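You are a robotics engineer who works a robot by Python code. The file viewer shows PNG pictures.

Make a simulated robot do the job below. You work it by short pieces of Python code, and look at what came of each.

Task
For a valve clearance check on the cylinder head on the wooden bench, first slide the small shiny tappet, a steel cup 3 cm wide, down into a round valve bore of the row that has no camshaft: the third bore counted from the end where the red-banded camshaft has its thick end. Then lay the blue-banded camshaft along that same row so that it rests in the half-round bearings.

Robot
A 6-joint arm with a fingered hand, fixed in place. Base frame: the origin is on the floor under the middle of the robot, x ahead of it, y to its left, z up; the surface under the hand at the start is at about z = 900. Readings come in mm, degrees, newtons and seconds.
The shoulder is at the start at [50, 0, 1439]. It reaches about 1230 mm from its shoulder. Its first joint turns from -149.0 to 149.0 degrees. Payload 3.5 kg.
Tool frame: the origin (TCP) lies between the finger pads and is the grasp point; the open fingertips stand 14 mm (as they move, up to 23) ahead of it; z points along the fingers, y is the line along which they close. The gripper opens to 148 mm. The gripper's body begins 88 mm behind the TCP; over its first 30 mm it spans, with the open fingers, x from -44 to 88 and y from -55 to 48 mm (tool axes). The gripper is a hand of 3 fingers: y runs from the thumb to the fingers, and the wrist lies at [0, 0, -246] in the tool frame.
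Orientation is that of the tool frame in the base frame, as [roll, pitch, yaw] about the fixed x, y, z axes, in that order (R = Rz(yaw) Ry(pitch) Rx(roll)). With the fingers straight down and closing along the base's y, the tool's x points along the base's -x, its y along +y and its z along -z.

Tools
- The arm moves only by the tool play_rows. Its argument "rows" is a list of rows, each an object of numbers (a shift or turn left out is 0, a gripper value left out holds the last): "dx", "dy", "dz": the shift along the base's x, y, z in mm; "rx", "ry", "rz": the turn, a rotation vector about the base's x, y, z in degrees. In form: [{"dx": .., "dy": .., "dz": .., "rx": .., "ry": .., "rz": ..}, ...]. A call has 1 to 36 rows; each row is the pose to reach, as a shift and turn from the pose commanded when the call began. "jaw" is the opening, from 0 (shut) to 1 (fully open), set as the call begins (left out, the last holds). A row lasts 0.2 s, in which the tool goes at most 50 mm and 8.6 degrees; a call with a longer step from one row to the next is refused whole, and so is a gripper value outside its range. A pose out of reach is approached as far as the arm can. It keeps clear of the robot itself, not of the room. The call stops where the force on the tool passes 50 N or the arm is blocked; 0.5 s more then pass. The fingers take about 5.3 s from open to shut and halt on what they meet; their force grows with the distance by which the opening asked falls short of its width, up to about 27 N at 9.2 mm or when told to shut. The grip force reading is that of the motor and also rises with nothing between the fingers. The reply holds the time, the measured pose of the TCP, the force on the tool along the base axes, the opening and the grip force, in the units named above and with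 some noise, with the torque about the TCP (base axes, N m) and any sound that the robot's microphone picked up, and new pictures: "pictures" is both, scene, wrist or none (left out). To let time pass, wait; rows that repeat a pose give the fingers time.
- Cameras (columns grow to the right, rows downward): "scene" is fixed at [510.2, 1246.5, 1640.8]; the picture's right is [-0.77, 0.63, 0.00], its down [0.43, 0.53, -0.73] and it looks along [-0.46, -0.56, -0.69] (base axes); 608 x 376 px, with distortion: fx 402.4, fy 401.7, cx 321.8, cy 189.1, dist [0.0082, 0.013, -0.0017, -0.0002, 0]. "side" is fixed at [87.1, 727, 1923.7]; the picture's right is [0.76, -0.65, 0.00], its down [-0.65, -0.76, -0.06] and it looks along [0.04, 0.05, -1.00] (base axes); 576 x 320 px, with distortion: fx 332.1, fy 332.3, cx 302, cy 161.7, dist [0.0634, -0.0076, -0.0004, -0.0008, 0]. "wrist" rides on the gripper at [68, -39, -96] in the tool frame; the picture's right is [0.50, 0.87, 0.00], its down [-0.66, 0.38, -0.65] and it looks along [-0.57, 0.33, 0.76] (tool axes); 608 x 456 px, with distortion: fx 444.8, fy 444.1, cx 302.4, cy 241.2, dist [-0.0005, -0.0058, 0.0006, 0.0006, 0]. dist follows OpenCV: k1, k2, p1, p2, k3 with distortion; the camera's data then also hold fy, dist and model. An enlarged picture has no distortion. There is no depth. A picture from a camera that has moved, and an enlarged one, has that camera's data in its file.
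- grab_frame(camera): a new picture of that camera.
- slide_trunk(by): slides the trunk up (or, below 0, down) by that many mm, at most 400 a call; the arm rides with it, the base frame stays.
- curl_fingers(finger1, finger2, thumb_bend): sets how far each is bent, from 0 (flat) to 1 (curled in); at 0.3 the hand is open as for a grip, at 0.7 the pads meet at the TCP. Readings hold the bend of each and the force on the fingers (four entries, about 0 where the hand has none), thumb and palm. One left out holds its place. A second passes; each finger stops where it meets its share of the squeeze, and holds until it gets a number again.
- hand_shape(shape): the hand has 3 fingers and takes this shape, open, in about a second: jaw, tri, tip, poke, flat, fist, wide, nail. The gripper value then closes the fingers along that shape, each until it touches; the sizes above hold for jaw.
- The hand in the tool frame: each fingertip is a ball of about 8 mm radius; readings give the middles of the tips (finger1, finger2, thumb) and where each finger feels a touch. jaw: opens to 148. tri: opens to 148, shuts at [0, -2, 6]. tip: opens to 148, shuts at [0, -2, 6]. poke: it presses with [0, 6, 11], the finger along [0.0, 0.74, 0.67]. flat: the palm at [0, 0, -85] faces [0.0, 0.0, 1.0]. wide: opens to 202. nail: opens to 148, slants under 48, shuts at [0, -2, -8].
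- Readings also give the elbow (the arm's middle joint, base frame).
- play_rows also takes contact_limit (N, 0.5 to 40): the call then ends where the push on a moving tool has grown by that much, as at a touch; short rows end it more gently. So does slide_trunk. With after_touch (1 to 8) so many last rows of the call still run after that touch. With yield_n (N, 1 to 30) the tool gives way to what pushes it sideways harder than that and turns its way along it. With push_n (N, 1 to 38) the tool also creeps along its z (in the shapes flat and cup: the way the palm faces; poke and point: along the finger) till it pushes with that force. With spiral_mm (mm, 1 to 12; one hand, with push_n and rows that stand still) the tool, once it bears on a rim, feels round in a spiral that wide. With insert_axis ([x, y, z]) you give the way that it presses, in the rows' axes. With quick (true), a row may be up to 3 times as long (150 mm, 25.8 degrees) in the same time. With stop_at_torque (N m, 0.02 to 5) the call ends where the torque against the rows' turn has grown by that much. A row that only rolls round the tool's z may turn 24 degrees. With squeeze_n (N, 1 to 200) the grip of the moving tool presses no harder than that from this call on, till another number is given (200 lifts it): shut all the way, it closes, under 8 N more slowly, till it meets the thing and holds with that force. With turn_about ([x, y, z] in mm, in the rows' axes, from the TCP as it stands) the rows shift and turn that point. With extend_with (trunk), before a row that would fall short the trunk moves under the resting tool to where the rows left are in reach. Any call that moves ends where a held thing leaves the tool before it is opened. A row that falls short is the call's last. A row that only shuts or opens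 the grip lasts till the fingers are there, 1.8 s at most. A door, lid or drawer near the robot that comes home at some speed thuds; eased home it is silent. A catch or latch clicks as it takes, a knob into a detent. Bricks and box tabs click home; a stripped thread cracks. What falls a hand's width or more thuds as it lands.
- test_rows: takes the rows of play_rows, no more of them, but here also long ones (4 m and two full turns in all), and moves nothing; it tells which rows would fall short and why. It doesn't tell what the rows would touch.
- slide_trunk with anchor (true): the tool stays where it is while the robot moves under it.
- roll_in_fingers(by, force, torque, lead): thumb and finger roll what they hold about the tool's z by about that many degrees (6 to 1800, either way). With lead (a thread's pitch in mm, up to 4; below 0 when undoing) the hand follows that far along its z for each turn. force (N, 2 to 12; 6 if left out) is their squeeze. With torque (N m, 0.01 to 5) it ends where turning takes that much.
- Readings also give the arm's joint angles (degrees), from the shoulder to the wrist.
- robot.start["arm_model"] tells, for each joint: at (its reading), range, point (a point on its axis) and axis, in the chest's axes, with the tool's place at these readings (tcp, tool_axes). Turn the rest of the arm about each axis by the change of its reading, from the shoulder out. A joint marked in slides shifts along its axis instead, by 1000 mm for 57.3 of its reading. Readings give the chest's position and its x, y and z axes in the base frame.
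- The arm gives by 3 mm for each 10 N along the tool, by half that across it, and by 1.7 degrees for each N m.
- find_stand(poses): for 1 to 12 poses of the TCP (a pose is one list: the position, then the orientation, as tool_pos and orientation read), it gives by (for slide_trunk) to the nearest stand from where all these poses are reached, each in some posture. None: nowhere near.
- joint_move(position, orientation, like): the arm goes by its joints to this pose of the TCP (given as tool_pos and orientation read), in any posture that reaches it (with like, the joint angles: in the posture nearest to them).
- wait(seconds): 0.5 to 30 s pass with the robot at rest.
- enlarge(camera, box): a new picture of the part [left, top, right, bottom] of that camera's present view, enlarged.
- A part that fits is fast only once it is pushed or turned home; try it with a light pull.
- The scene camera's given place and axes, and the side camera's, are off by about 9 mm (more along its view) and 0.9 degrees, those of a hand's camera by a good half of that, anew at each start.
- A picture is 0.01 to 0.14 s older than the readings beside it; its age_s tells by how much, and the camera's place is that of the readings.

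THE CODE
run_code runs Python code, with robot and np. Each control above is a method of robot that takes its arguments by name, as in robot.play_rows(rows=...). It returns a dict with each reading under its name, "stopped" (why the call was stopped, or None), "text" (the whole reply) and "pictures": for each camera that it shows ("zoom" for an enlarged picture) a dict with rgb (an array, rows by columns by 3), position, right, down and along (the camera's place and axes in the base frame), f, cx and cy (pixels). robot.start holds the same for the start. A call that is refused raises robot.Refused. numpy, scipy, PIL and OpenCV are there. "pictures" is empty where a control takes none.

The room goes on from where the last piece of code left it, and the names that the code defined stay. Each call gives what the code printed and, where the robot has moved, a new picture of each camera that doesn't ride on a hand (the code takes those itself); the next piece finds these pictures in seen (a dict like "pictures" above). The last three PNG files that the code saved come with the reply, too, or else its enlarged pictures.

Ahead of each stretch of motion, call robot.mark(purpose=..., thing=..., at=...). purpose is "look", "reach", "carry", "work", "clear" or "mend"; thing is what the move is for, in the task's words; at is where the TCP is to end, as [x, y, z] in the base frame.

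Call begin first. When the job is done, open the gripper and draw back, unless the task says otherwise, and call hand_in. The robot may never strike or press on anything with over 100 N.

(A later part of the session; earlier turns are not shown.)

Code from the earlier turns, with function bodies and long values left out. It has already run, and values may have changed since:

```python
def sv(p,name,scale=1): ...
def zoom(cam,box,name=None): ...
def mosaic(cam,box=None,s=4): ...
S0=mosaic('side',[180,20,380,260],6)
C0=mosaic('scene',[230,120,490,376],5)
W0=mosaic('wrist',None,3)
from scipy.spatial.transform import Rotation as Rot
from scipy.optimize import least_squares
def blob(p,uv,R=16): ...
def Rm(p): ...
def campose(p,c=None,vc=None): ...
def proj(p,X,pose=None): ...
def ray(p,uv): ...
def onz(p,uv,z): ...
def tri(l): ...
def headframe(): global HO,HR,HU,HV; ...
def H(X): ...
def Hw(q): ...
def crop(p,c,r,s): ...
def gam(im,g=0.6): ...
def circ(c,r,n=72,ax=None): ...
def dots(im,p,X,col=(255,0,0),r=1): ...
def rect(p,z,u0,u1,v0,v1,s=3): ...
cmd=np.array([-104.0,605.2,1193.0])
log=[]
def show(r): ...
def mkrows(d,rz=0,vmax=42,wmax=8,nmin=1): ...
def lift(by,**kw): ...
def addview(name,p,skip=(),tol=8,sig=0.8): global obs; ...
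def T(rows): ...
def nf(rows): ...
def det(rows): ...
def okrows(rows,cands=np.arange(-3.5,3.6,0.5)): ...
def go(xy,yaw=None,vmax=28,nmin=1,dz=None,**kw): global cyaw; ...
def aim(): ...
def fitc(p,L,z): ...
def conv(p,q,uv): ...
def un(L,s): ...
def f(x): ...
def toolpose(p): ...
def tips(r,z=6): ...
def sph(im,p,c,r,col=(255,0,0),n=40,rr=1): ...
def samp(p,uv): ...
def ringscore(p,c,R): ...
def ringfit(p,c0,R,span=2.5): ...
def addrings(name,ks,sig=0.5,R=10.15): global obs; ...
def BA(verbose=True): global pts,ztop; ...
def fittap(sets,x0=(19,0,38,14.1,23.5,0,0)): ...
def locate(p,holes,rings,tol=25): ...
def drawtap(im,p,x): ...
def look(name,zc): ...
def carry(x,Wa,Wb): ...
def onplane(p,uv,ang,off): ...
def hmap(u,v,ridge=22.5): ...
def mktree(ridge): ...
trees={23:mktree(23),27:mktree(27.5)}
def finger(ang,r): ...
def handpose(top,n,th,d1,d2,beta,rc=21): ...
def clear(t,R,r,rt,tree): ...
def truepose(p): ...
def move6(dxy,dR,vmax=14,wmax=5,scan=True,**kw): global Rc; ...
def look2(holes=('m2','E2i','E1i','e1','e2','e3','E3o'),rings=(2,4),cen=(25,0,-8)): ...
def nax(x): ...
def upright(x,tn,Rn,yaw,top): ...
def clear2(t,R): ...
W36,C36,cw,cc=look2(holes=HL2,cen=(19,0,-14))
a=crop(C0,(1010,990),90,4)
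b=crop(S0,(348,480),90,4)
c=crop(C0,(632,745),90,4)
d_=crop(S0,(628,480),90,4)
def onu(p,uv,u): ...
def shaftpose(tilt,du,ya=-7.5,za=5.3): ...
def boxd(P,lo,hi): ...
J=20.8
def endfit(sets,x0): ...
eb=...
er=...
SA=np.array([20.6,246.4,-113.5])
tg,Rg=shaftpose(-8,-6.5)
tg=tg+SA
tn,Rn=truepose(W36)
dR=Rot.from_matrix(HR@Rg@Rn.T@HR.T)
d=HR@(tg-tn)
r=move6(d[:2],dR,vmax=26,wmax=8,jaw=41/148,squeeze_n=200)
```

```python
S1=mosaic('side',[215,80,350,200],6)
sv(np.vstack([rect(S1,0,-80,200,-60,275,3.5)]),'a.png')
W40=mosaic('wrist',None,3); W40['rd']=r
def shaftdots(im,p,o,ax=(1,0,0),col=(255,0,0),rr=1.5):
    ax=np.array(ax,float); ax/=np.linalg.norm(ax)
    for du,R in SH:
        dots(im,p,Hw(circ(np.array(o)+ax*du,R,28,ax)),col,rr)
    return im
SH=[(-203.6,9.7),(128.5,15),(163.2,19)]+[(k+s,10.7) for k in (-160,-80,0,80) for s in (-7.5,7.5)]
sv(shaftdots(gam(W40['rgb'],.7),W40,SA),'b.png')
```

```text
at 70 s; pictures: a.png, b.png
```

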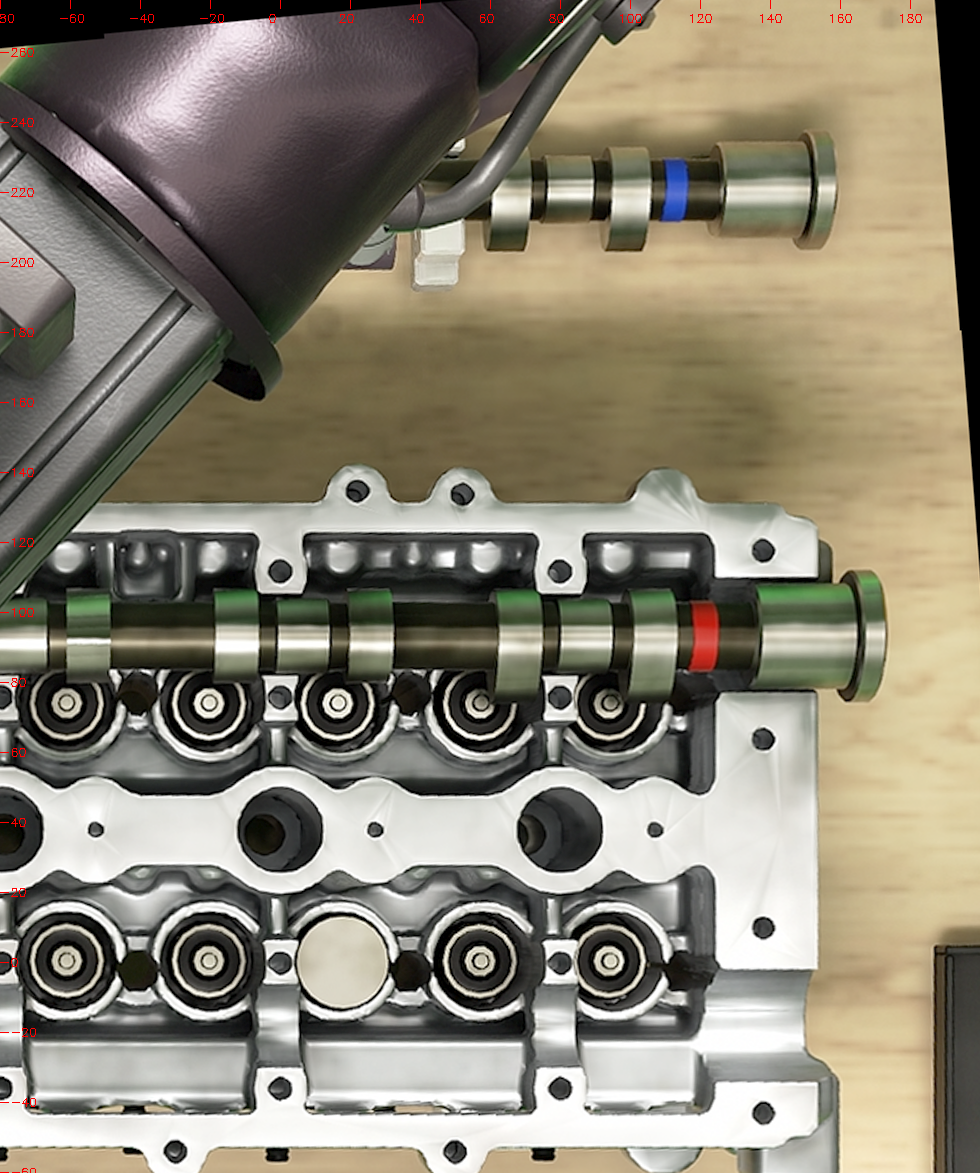

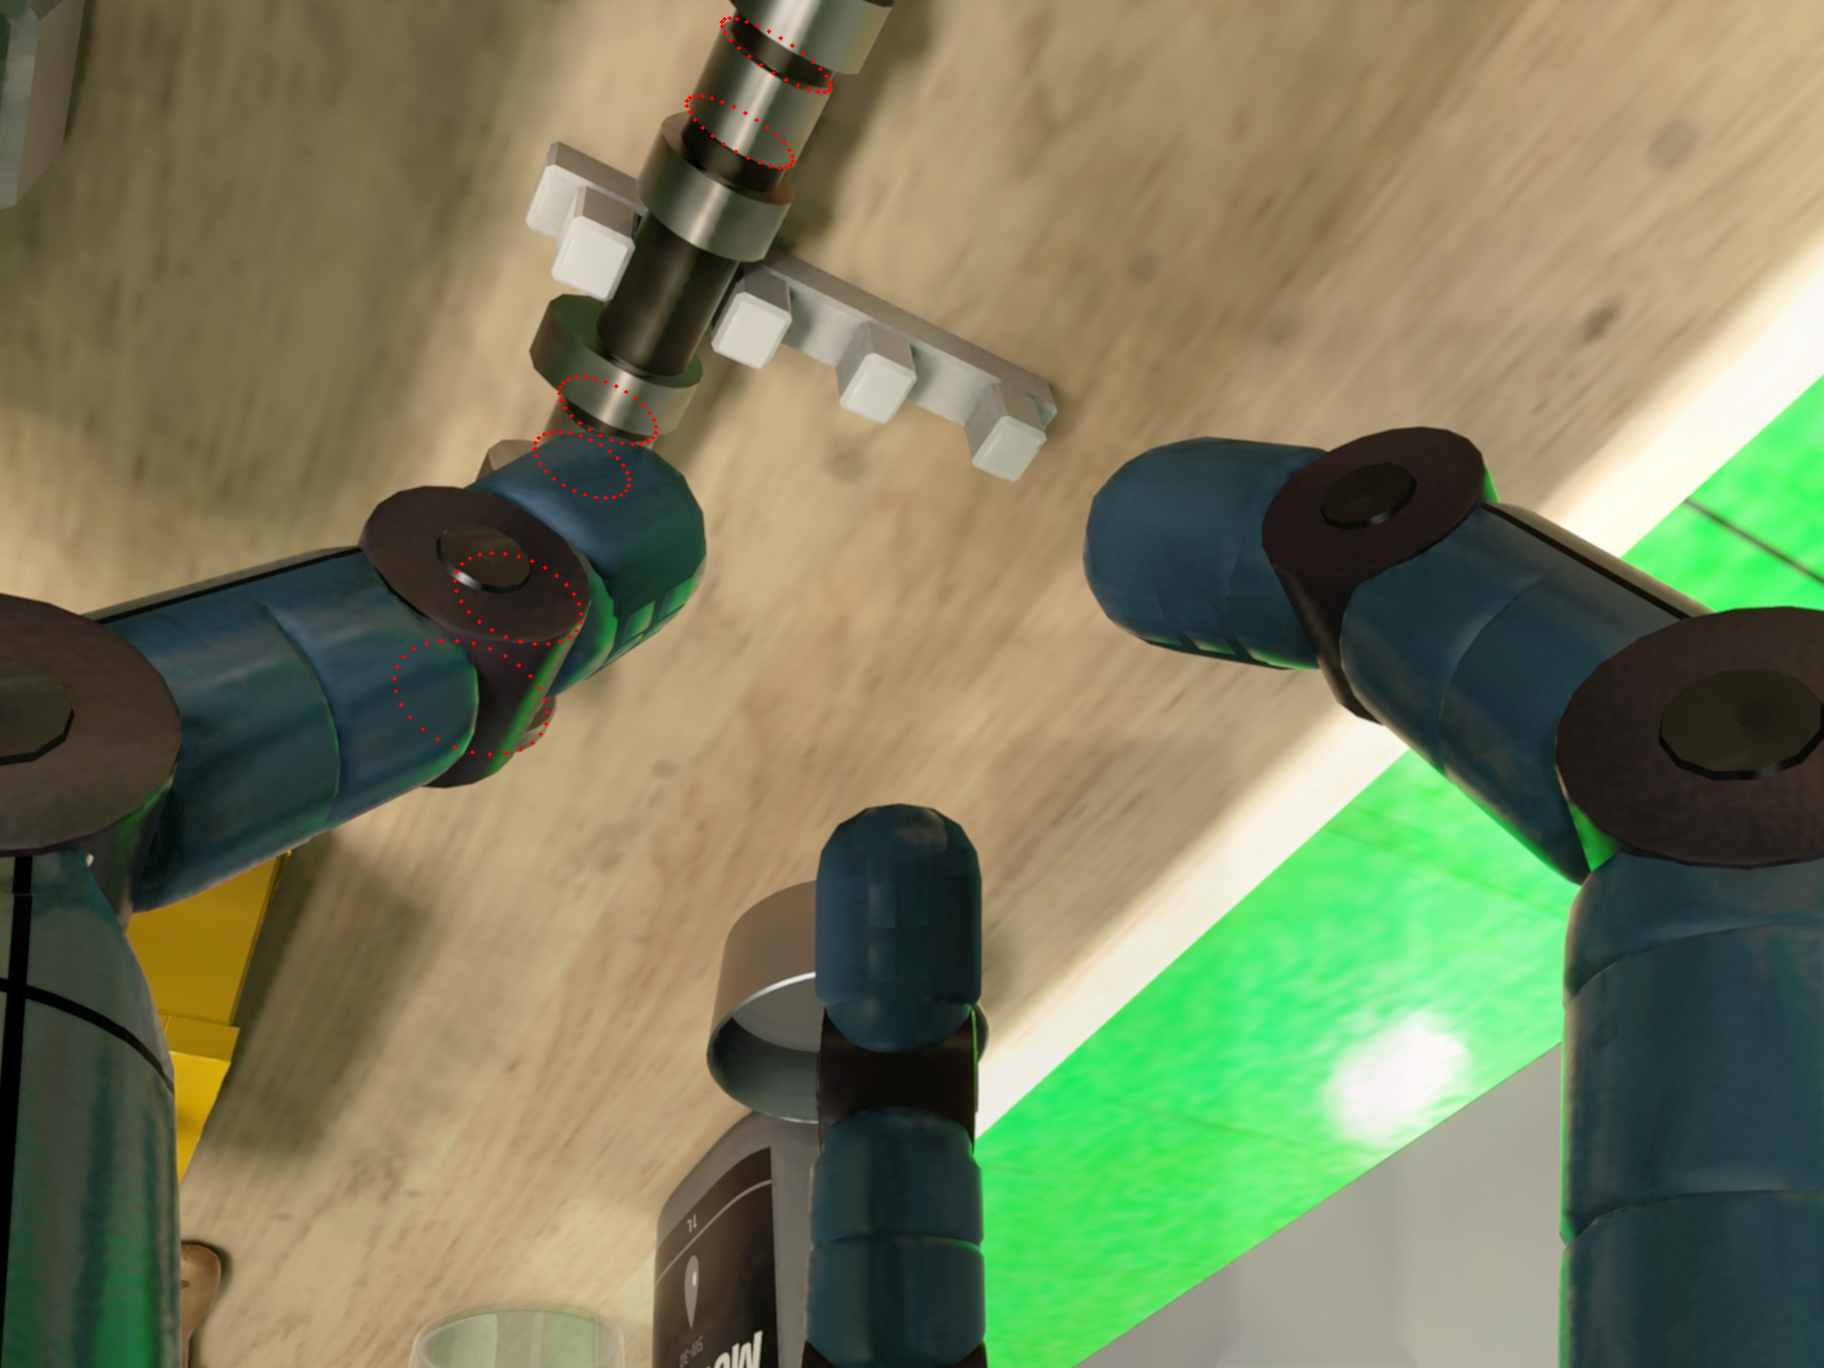

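```python
r=lift(-130)
W41=mosaic('wrist',None,3); W41['rd']=r
C41=mosaic('scene',[385,200,486,300],6)
RP=np.array([[60.1,v,-105.7] for v in (229.4,263.3,292,324.2)])
im=shaftdots(gam(W41['rgb'],.7),W41,SA); dots(im,W41,Hw(RP),(0,0,255),3); sv(im,'a.png')
tn,Rn=truepose(W41); print(tn,tg-tn,Rot.from_matrix(Rg@Rn.T).as_rotvec(degrees=True))
cc=crop(C41,proj(C41,Hw(SA+[15,20,10])),190,3); im=shaftdots(gam(cc['rgb'],.7),cc,SA); dots(im,cc,Hw(RP),(0,0,255),3)
for q in np.array(log[-1]['fingertips']): sph(im,cc,Hw(tn+Rn@q),8,(255,255,0),rr=1.5)
sv(im,'b.png')
```

```text
{'stopped': None, 'time': 72.0, 'tool_pos': [-13.9, 953.3, 958.1], 'orientation': [172.3, 0.0, -135.1], 'force': [-0.1, 0.1, -0.1], 'ft_torque': [0.02, -0.04, 0.04], 'grip_width': 42.1, 'grasp_force': 0.1, 'finger forces': [0.0, 0.0, 0.0, 0.0, 0.1, 0.0], 'fingertips': [[23.9, 14.2, 6.1], [-24.2, 14.0, 6.2], [0.6, -28.8, 6.1]], 'joint angles': [-92.5, 0.0, 14.1, 14.0, 5.2, -84.4, -42.7], 'chest position': [1.0, -0.1, 1202.1]}
[ 14.3 251.  -77.7] [ -0.2    2.09 -29.51] [ 0.33 -0.11  0.07]
at 72 s; pictures: scene, side, a.png, b.png
```

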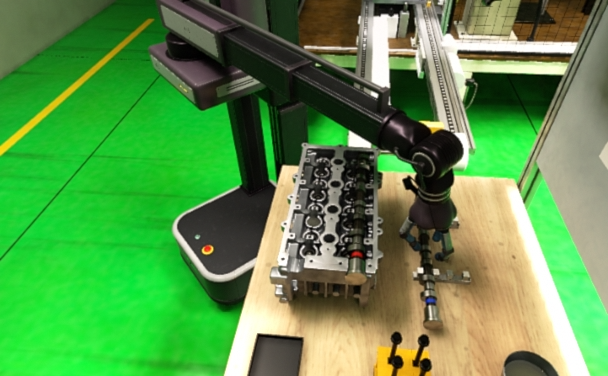

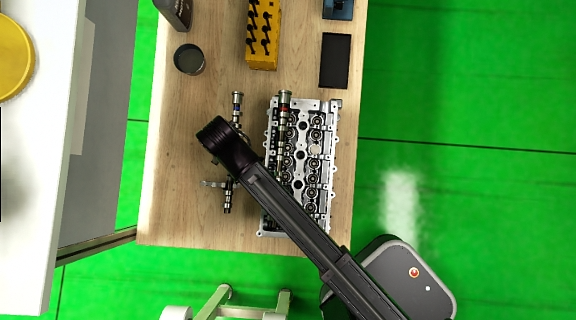

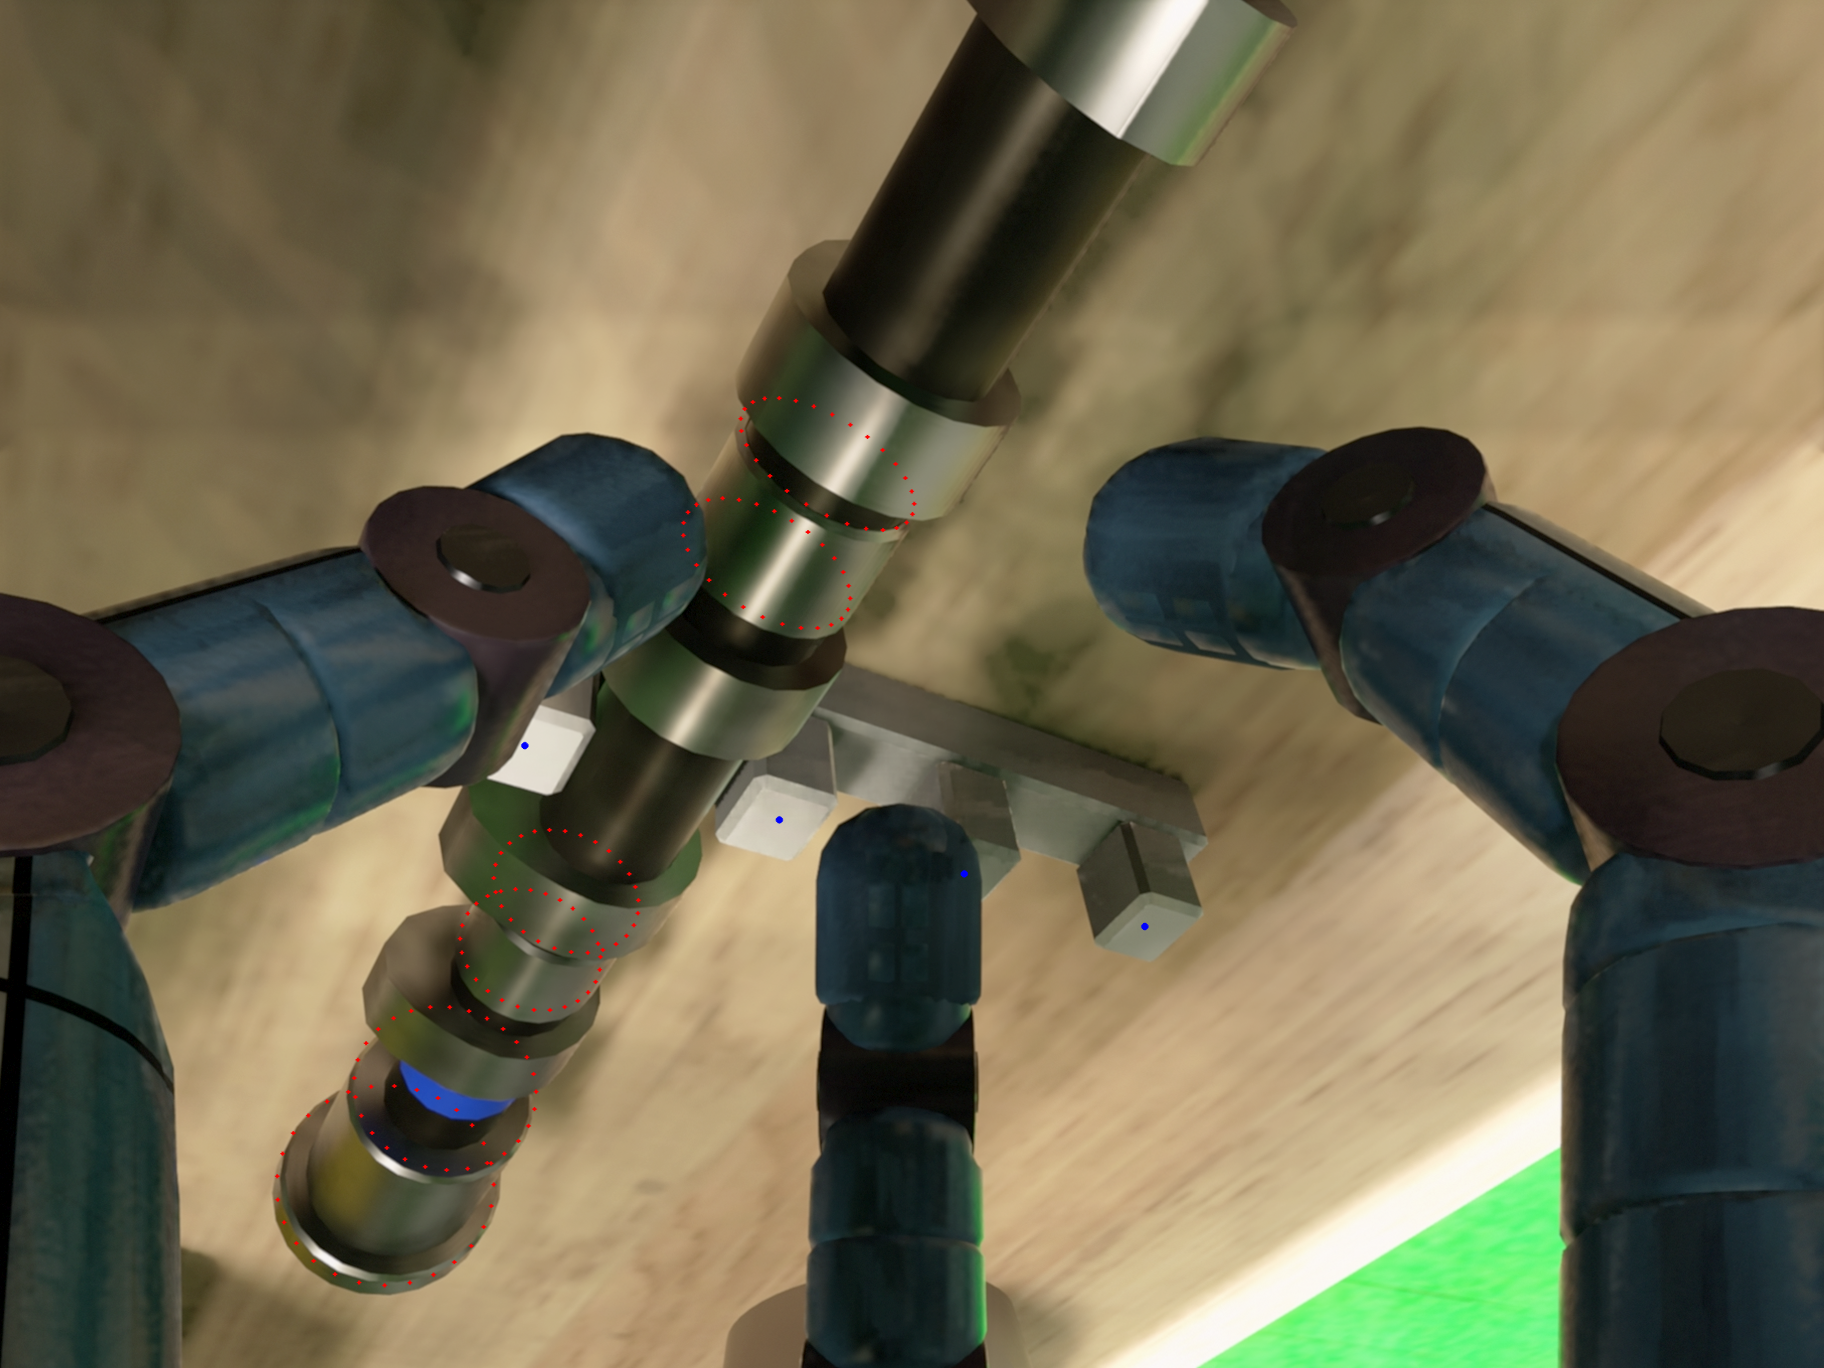

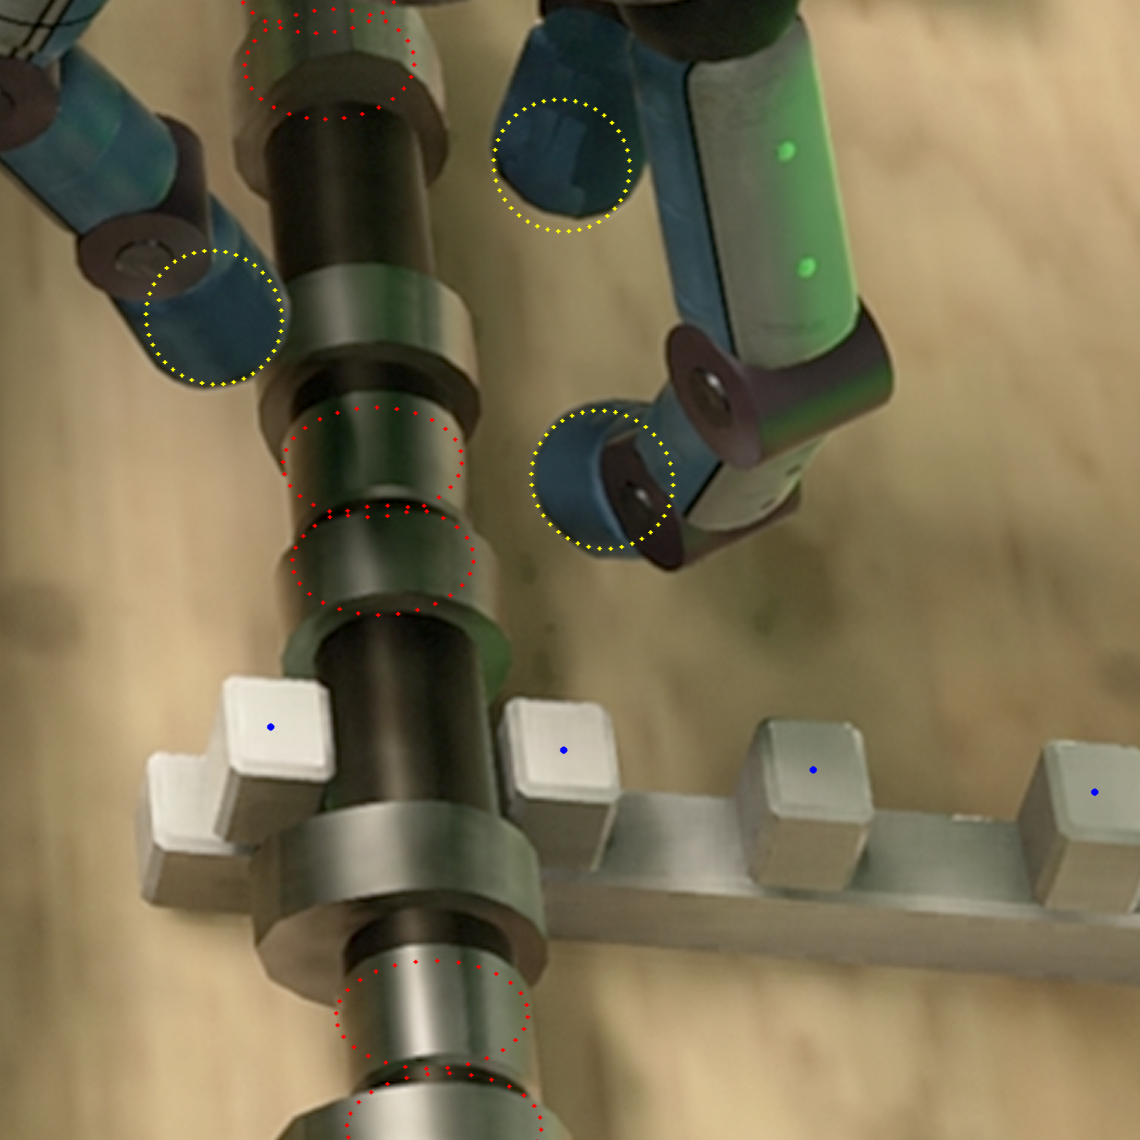

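```python
def cdist(p,c,R,ax,L):
    P=proj(p,Hw(circ(c,R,90,ax))); A=P; D=np.roll(P,1,0)-A; cen=P.mean(0); out=[]
    for uv in L:
        uv=np.array(uv,float); s=np.clip(((uv-A)*D).sum(1)/(D*D).sum(1),0,1); Q=A+D*s[:,None]; dd=np.linalg.norm(Q-uv,axis=1); i=dd.argmin()
        nrm=np.array([D[i,1],-D[i,0]]); nrm*=np.sign(nrm@(Q[i]-cen))
        out.append(dd[i]*np.sign(nrm@(uv-Q[i])))
    return out
sets=[(W41,0,-1,[(738,440),(760,485),(800,518),(850,538),(895,541)]),(W41,0,1,[(710,590),(750,622),(800,638),(835,630)]),(W41,80,1,[(470,988),(510,1016),(560,1020)]),
(cc,0,-1,[(310,410),(370,391),(430,402)]),(cc,80,-1,[(360,962),(425,945),(490,958)])]
def f(x): return np.concatenate([cdist(p,x[:3]+[k+s*x[3],0,0],x[4],[1,0,0],L) for p,k,s,L in sets])
s=least_squares(f,[*SA,7.5,10.7]); print(s.x,np.abs(s.fun).max())
SA=s.x[:3].copy()
tg,Rg=shaftpose(-8,-6.5); tg=tg+SA; print(tg-tn)
print([(tg+Rn@q-SA).round(1) for q in np.array(log[-1]['fingertips'])])
```

```text
[  20.14  245.78 -110.29    7.05   10.4 ] 2.0762425173730032
[ -0.66   1.47 -26.29]
[array([-30.4,  21.6,   2.2]), array([17.7, 21.4,  2. ]), array([ -7.2, -21. ,  -3.6])]
at 72 s; pictures: none, as the robot has not moved
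```

```python
d=HR@np.array([-0.3,2.0,0])
r=show(robot.play_rows(rows=[dict(dx=float(d[0]),dy=float(d[1]))])); cmd[:2]+=d[:2]
r=lift(-26.8,contact_limit=5)
W42=mosaic('wrist',None,3); W42['rd']=r
C42=mosaic('scene',[385,200,486,300],6)
SH=[(-203.6,9.7),(128.5,15),(162.3,19)]+[(k+s,10.45) for k in (-160,-80,0,80) for s in (-7.1,7.1)]
im=shaftdots(gam(W42['rgb'],.7),W42,SA); dots(im,W42,Hw(RP),(0,0,255),3); sv(im,'a.png')
tn,Rn=truepose(W42); print(tn,tg-tn,[(tn+Rn@q-SA).round(1) for q in np.array(log[-1]['fingertips'])])
cc=crop(C42,proj(C42,Hw(SA+[15,20,10])),190,3); im=shaftdots(gam(cc['rgb'],.7),cc,SA); dots(im,cc,Hw(RP),(0,0,255),3)
for q in np.array(log[-1]['fingertips']): sph(im,cc,Hw(tn+Rn@q),8,(255,255,0),rr=1.5)
sv(im,'b.png')
```

```text
{'stopped': None, 'time': 72.6, 'tool_pos': [-14.4, 954.0, 959.0], 'orientation': [172.3, -0.1, -135.1], 'force': [0.9, -1.0, 0.5], 'ft_torque': [0.0, 0.02, -0.01], 'grip_width': 42.1, 'grasp_force': 0.0, 'finger forces': [0.1, 0.0, 0.0, 0.1, 0.0, 0.0], 'fingertips': [[23.9, 14.2, 6.1], [-24.2, 14.0, 6.2], [0.6, -28.8, 6.1]], 'joint angles': [-92.5, 0.0, 14.1, 14.1, 5.2, -84.4, -42.6], 'chest position': [1.0, -0.1, 1202.0]}
["joints allow a turn about the tool's z of: [210.0, -130.0]"]
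{'stopped': None, 'time': 74.9, 'tool_pos': [-15.1, 954.4, 931.2], 'orientation': [172.3, 0.0, -135.1], 'force': [-0.4, 0.5, -0.3], 'ft_torque': [0.04, 0.0, 0.01], 'grip_width': 42.1, 'grasp_force': 0.0, 'finger forces': [0.1, 0.0, 0.0, 0.0, 0.0, 0.1], 'fingertips': [[23.9, 14.2, 6.1], [-24.2, 14.0, 6.2], [0.6, -28.8, 6.1]], 'joint angles': [-92.6, 0.0, 14.1, 14.1, 5.2, -84.4, -42.6], 'chest position': [-0.5, 0.7, 1174.4]}
[  14.96  253.17 -104.8 ] [-1.32 -0.7   0.81] [array([-29.1,  22.3,   1.3]), array([19. , 22.1,  1.2]), array([ -5.8, -20.3,  -4.4])]
at 75 s; pictures: scene, side, a.png, b.png
```

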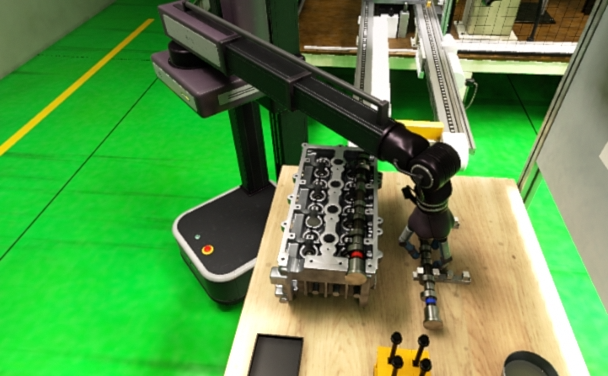

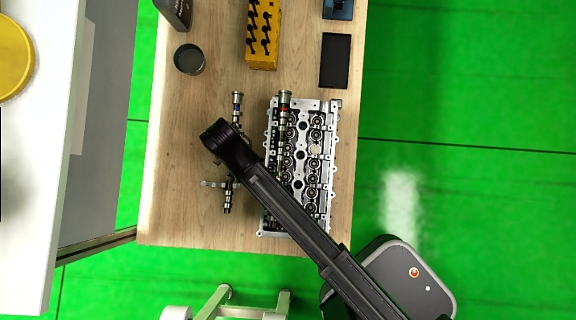

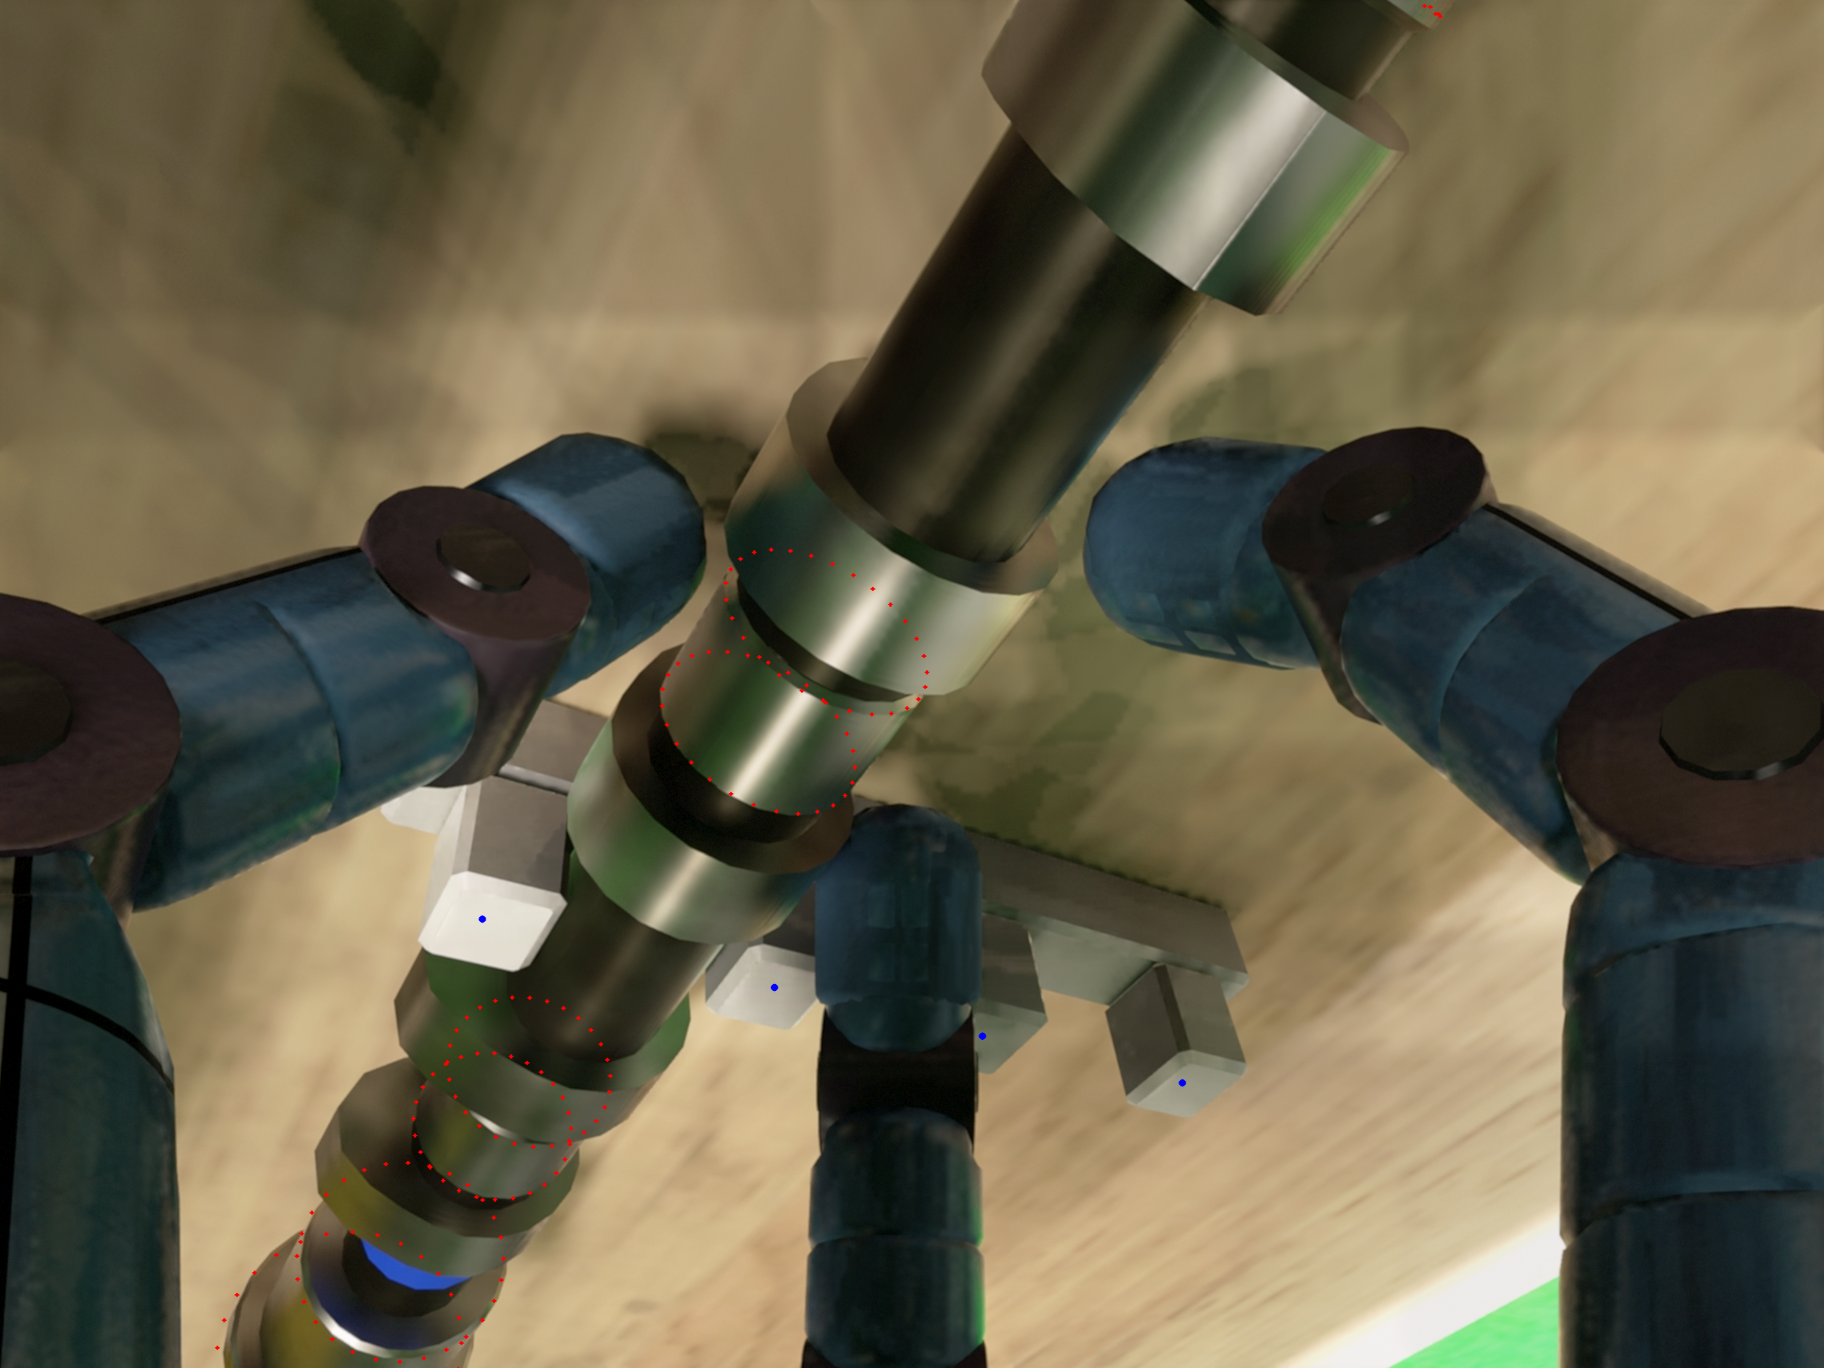

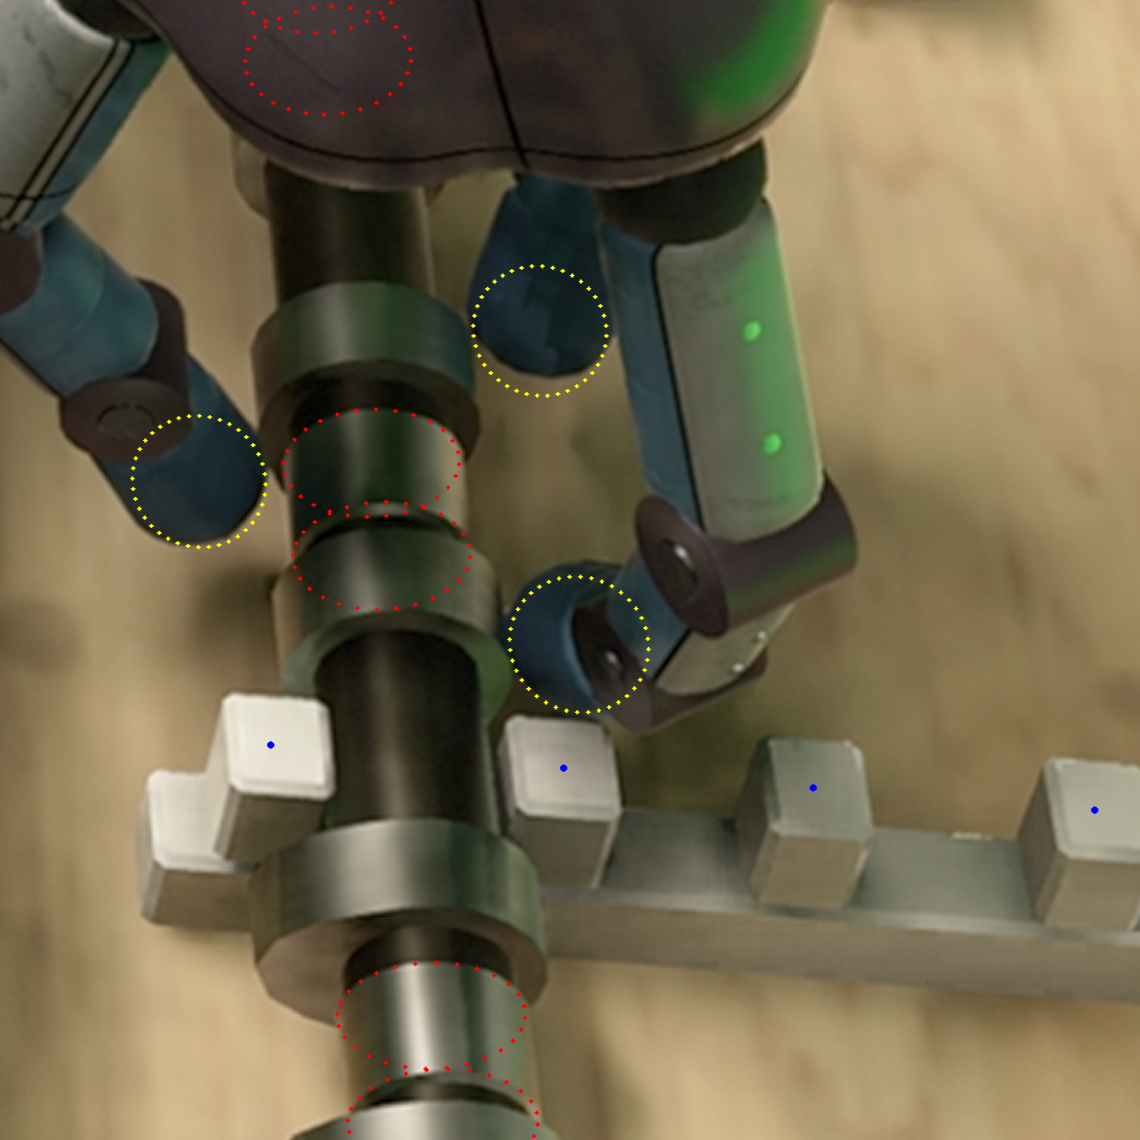

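```python
r=show(robot.play_rows(rows=[{}],jaw=0))
W43=mosaic('wrist',None,2); W43['rd']=r
im=shaftdots(gam(W43['rgb'],.7),W43,SA); dots(im,W43,Hw(RP),(0,0,255),3); sv(im,'a.png')
tn,Rn=truepose(W43); print([(tn+Rn@q-SA).round(1) for q in np.array(log[-1]['fingertips'])],'axis in tool',(SA-tn)@Rn)
```

```text
{'stopped': None, 'time': 77.5, 'tool_pos': [-15.8, 953.5, 930.7], 'orientation': [172.3, -0.1, -135.2], 'force': [-1.8, 3.1, 0.8], 'ft_torque': [0.02, 0.06, -0.1], 'grip_width': 24.5, 'grasp_force': 26.9, 'finger forces': [0.0, 28.5, 0.1, 0.0, 24.3, 0.0], 'fingertips': [[10.2, 9.4, 0.6], [0.7, 5.3, 3.1], [-0.3, -24.2, 4.7]], 'joint angles': [-92.6, 0.0, 14.1, 14.1, 5.2, -84.3, -42.4], 'chest position': [0.4, -0.3, 1174.0]}
['mean force: [-0.55, 1.27, 0.41]', 'touch: [-, [2.2, 4.4, 4.0], [0.3, -19.9, 4.5]]', "joints allow a turn about the tool's z of: [210.0, -130.0]"]
[array([-16.1,  18.6,   5.8]), array([-6.6, 14.9,  2.7]), array([ -5.7, -14.2,  -2.8])] axis in tool [-5.95 -9.77  3.82]
at 78 s; pictures: scene, side, a.png
```

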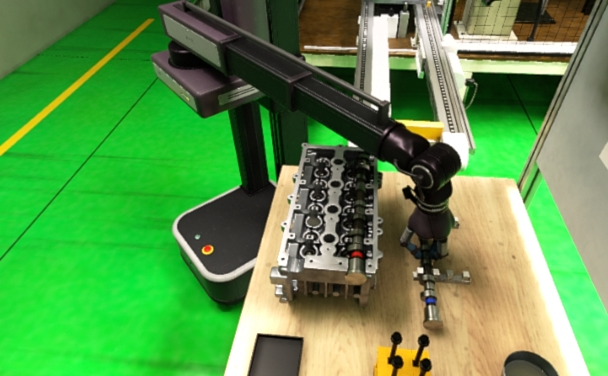

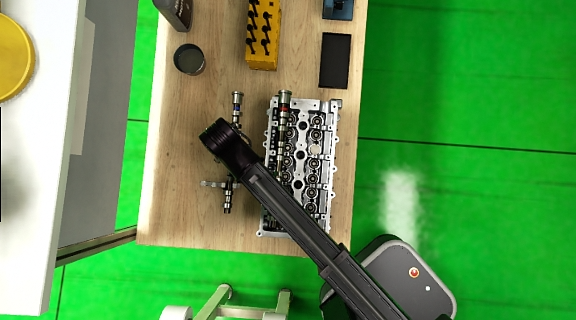

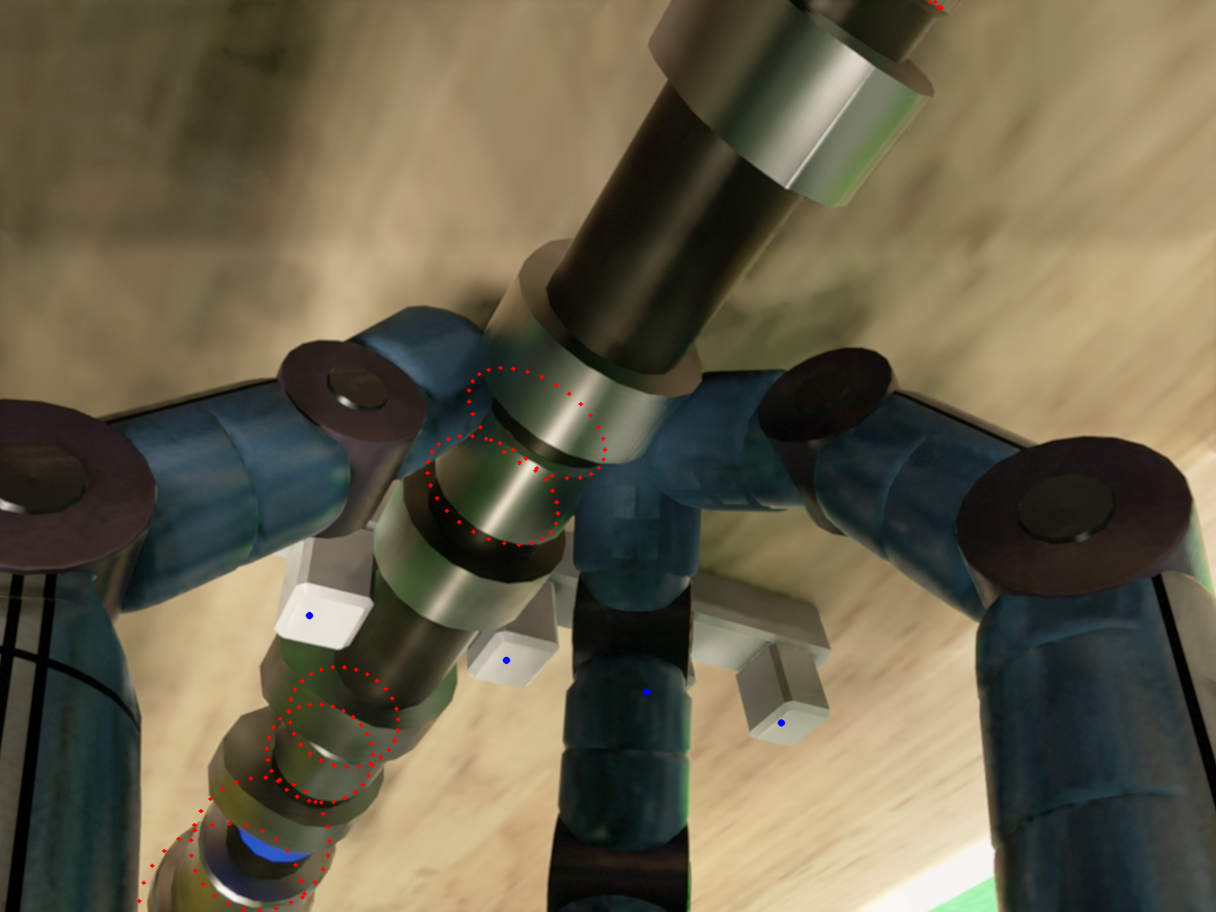

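```python
tf,Rf=shaftpose(20,-6); tf=tf+[4,-18,0]
robot.mark(purpose='carry',thing='blue-banded camshaft',at=[float(v) for v in Hw(tf)])
r=lift(12)
W44=mosaic('wrist',None,2); W44['rd']=r
C44=mosaic('scene',[385,170,486,345],6)
tn4,Rn4=truepose(W44); print(tn4-tn)
im=shaftdots(gam(W44['rgb'],.7),W44,SA+tn4-tn); dots(im,W44,Hw(RP),(0,0,255),3); sv(im,'a.png')
sv(shaftdots(gam(C44['rgb'],.7),C44,SA+tn4-tn,rr=1),'b.png',1.3)
```

```text
{'stopped': None, 'time': 78.6, 'tool_pos': [-14.0, 953.5, 945.0], 'orientation': [172.2, 0.0, -135.3], 'force': [-0.7, 0.8, -10.1], 'ft_torque': [0.12, 0.03, -0.12], 'grip_width': 24.1, 'grasp_force': 26.8, 'finger forces': [0.1, 0.0, 0.1, 0.0, 21.8, 0.1], 'fingertips': [[10.2, 8.9, 2.7], [1.0, 4.8, 3.0], [-0.3, -24.2, 4.7]], 'joint angles': [-92.5, 0.0, 14.1, 14.0, 5.3, -84.2, -42.5], 'chest position': [0.2, 0.4, 1189.2]}
['touch: [-, -, [-0.2, -18.6, 5.7]]']
[ 1.01 -1.33 14.19]
at 79 s; pictures: scene, side, a.png, b.png
```

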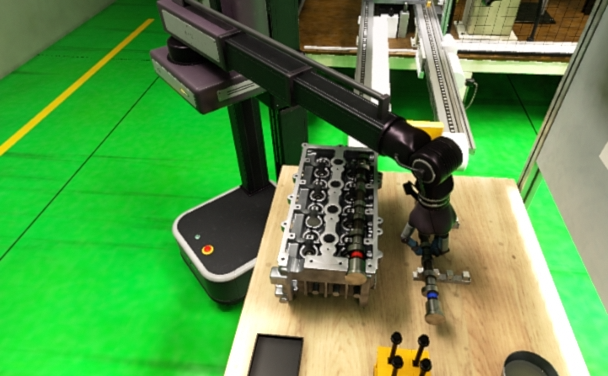

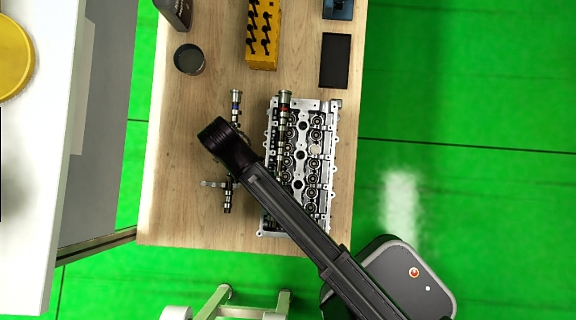

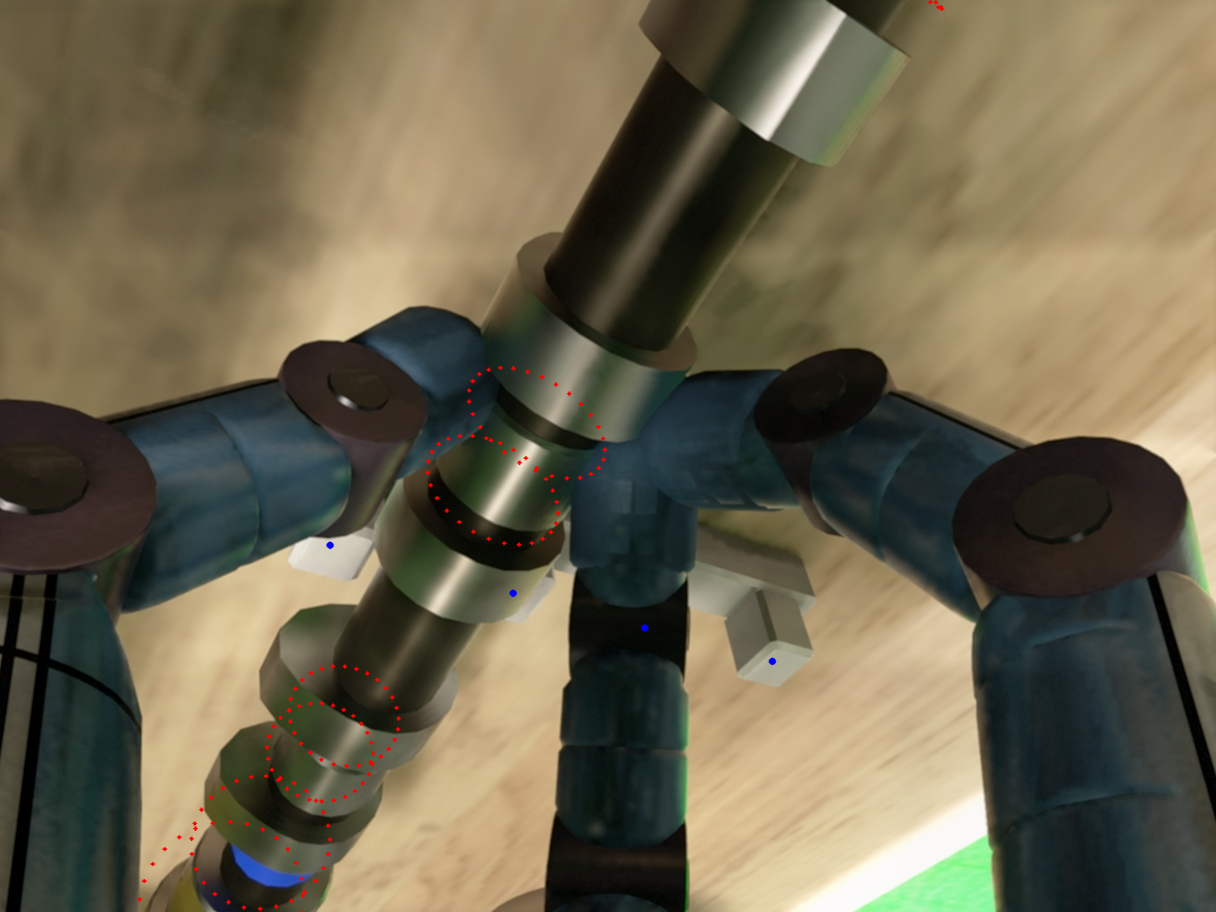

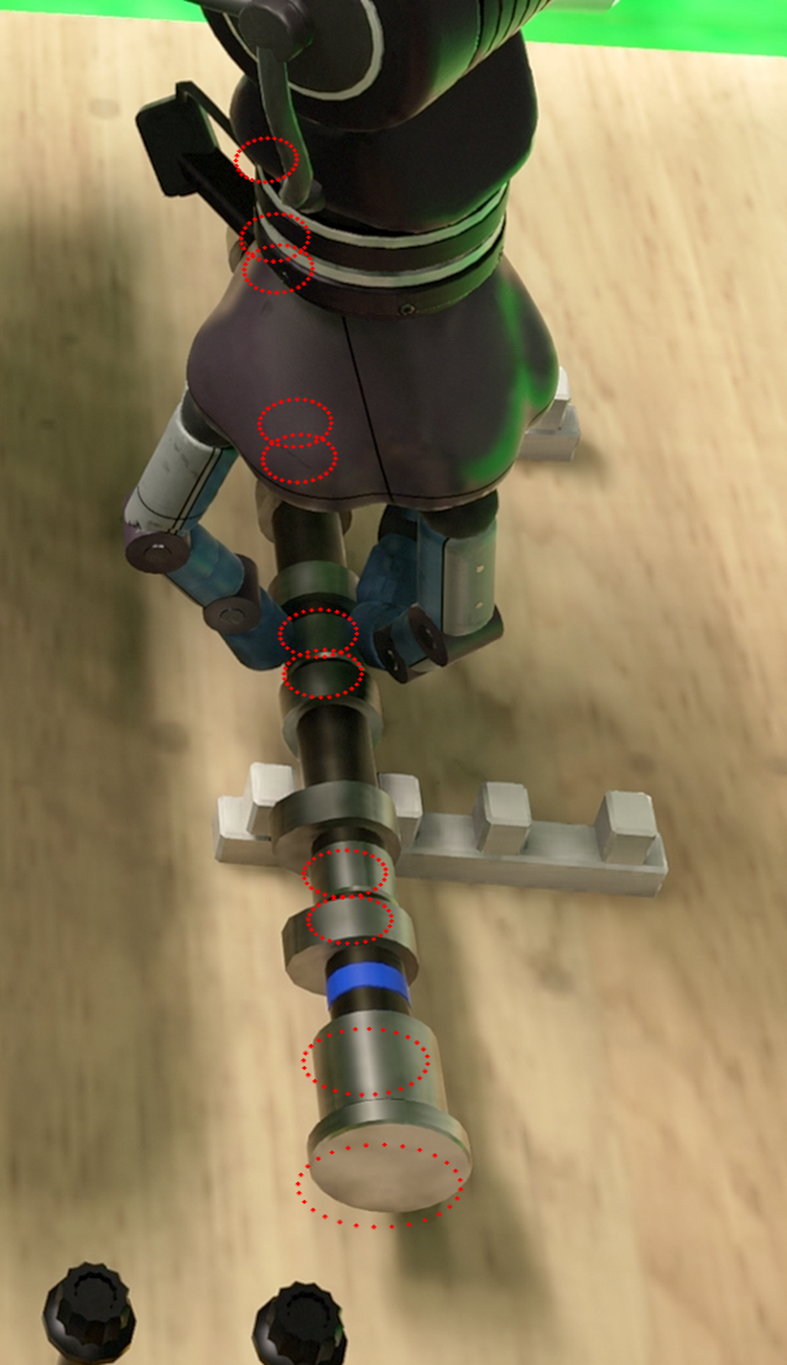

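```python
tg,Rg=shaftpose(-8,-20.5,ya=2.5); tg=tg+SA
P=finger(150,44)@Rg.T+tg-SA; print([boxd(P,[53-J,v0,-30],[67-J,v0+12,5])-8 for v0 in (11,40)])
robot.mark(purpose='mend',thing='blue-banded camshaft',at=[float(v) for v in Hw(tg)])
r=lift(-12.5)
```

```text
[np.float64(4.512162275136438), np.float64(15.461220960987827)]
{'stopped': None, 'time': 79.4, 'tool_pos': [-16.5, 955.0, 932.9], 'orientation': [172.0, -0.1, -135.1], 'force': [-1.0, 2.4, 0.9], 'ft_torque': [-0.01, 0.07, -0.11], 'grip_width': 23.9, 'grasp_force': 27.2, 'finger forces': [0.0, 0.0, 0.1, 0.0, 23.0, 0.0], 'fingertips': [[9.5, 9.6, 1.6], [0.6, 5.9, 2.1], [-0.3, -24.2, 4.7]], 'joint angles': [-92.6, 0.0, 14.1, 14.0, 5.3, -84.2, -42.5], 'chest position': [-0.2, 0.7, 1176.8]}
['touch: [-, -, [0.0, -19.5, 5.4]]']
at 79 s; pictures: scene, side
```

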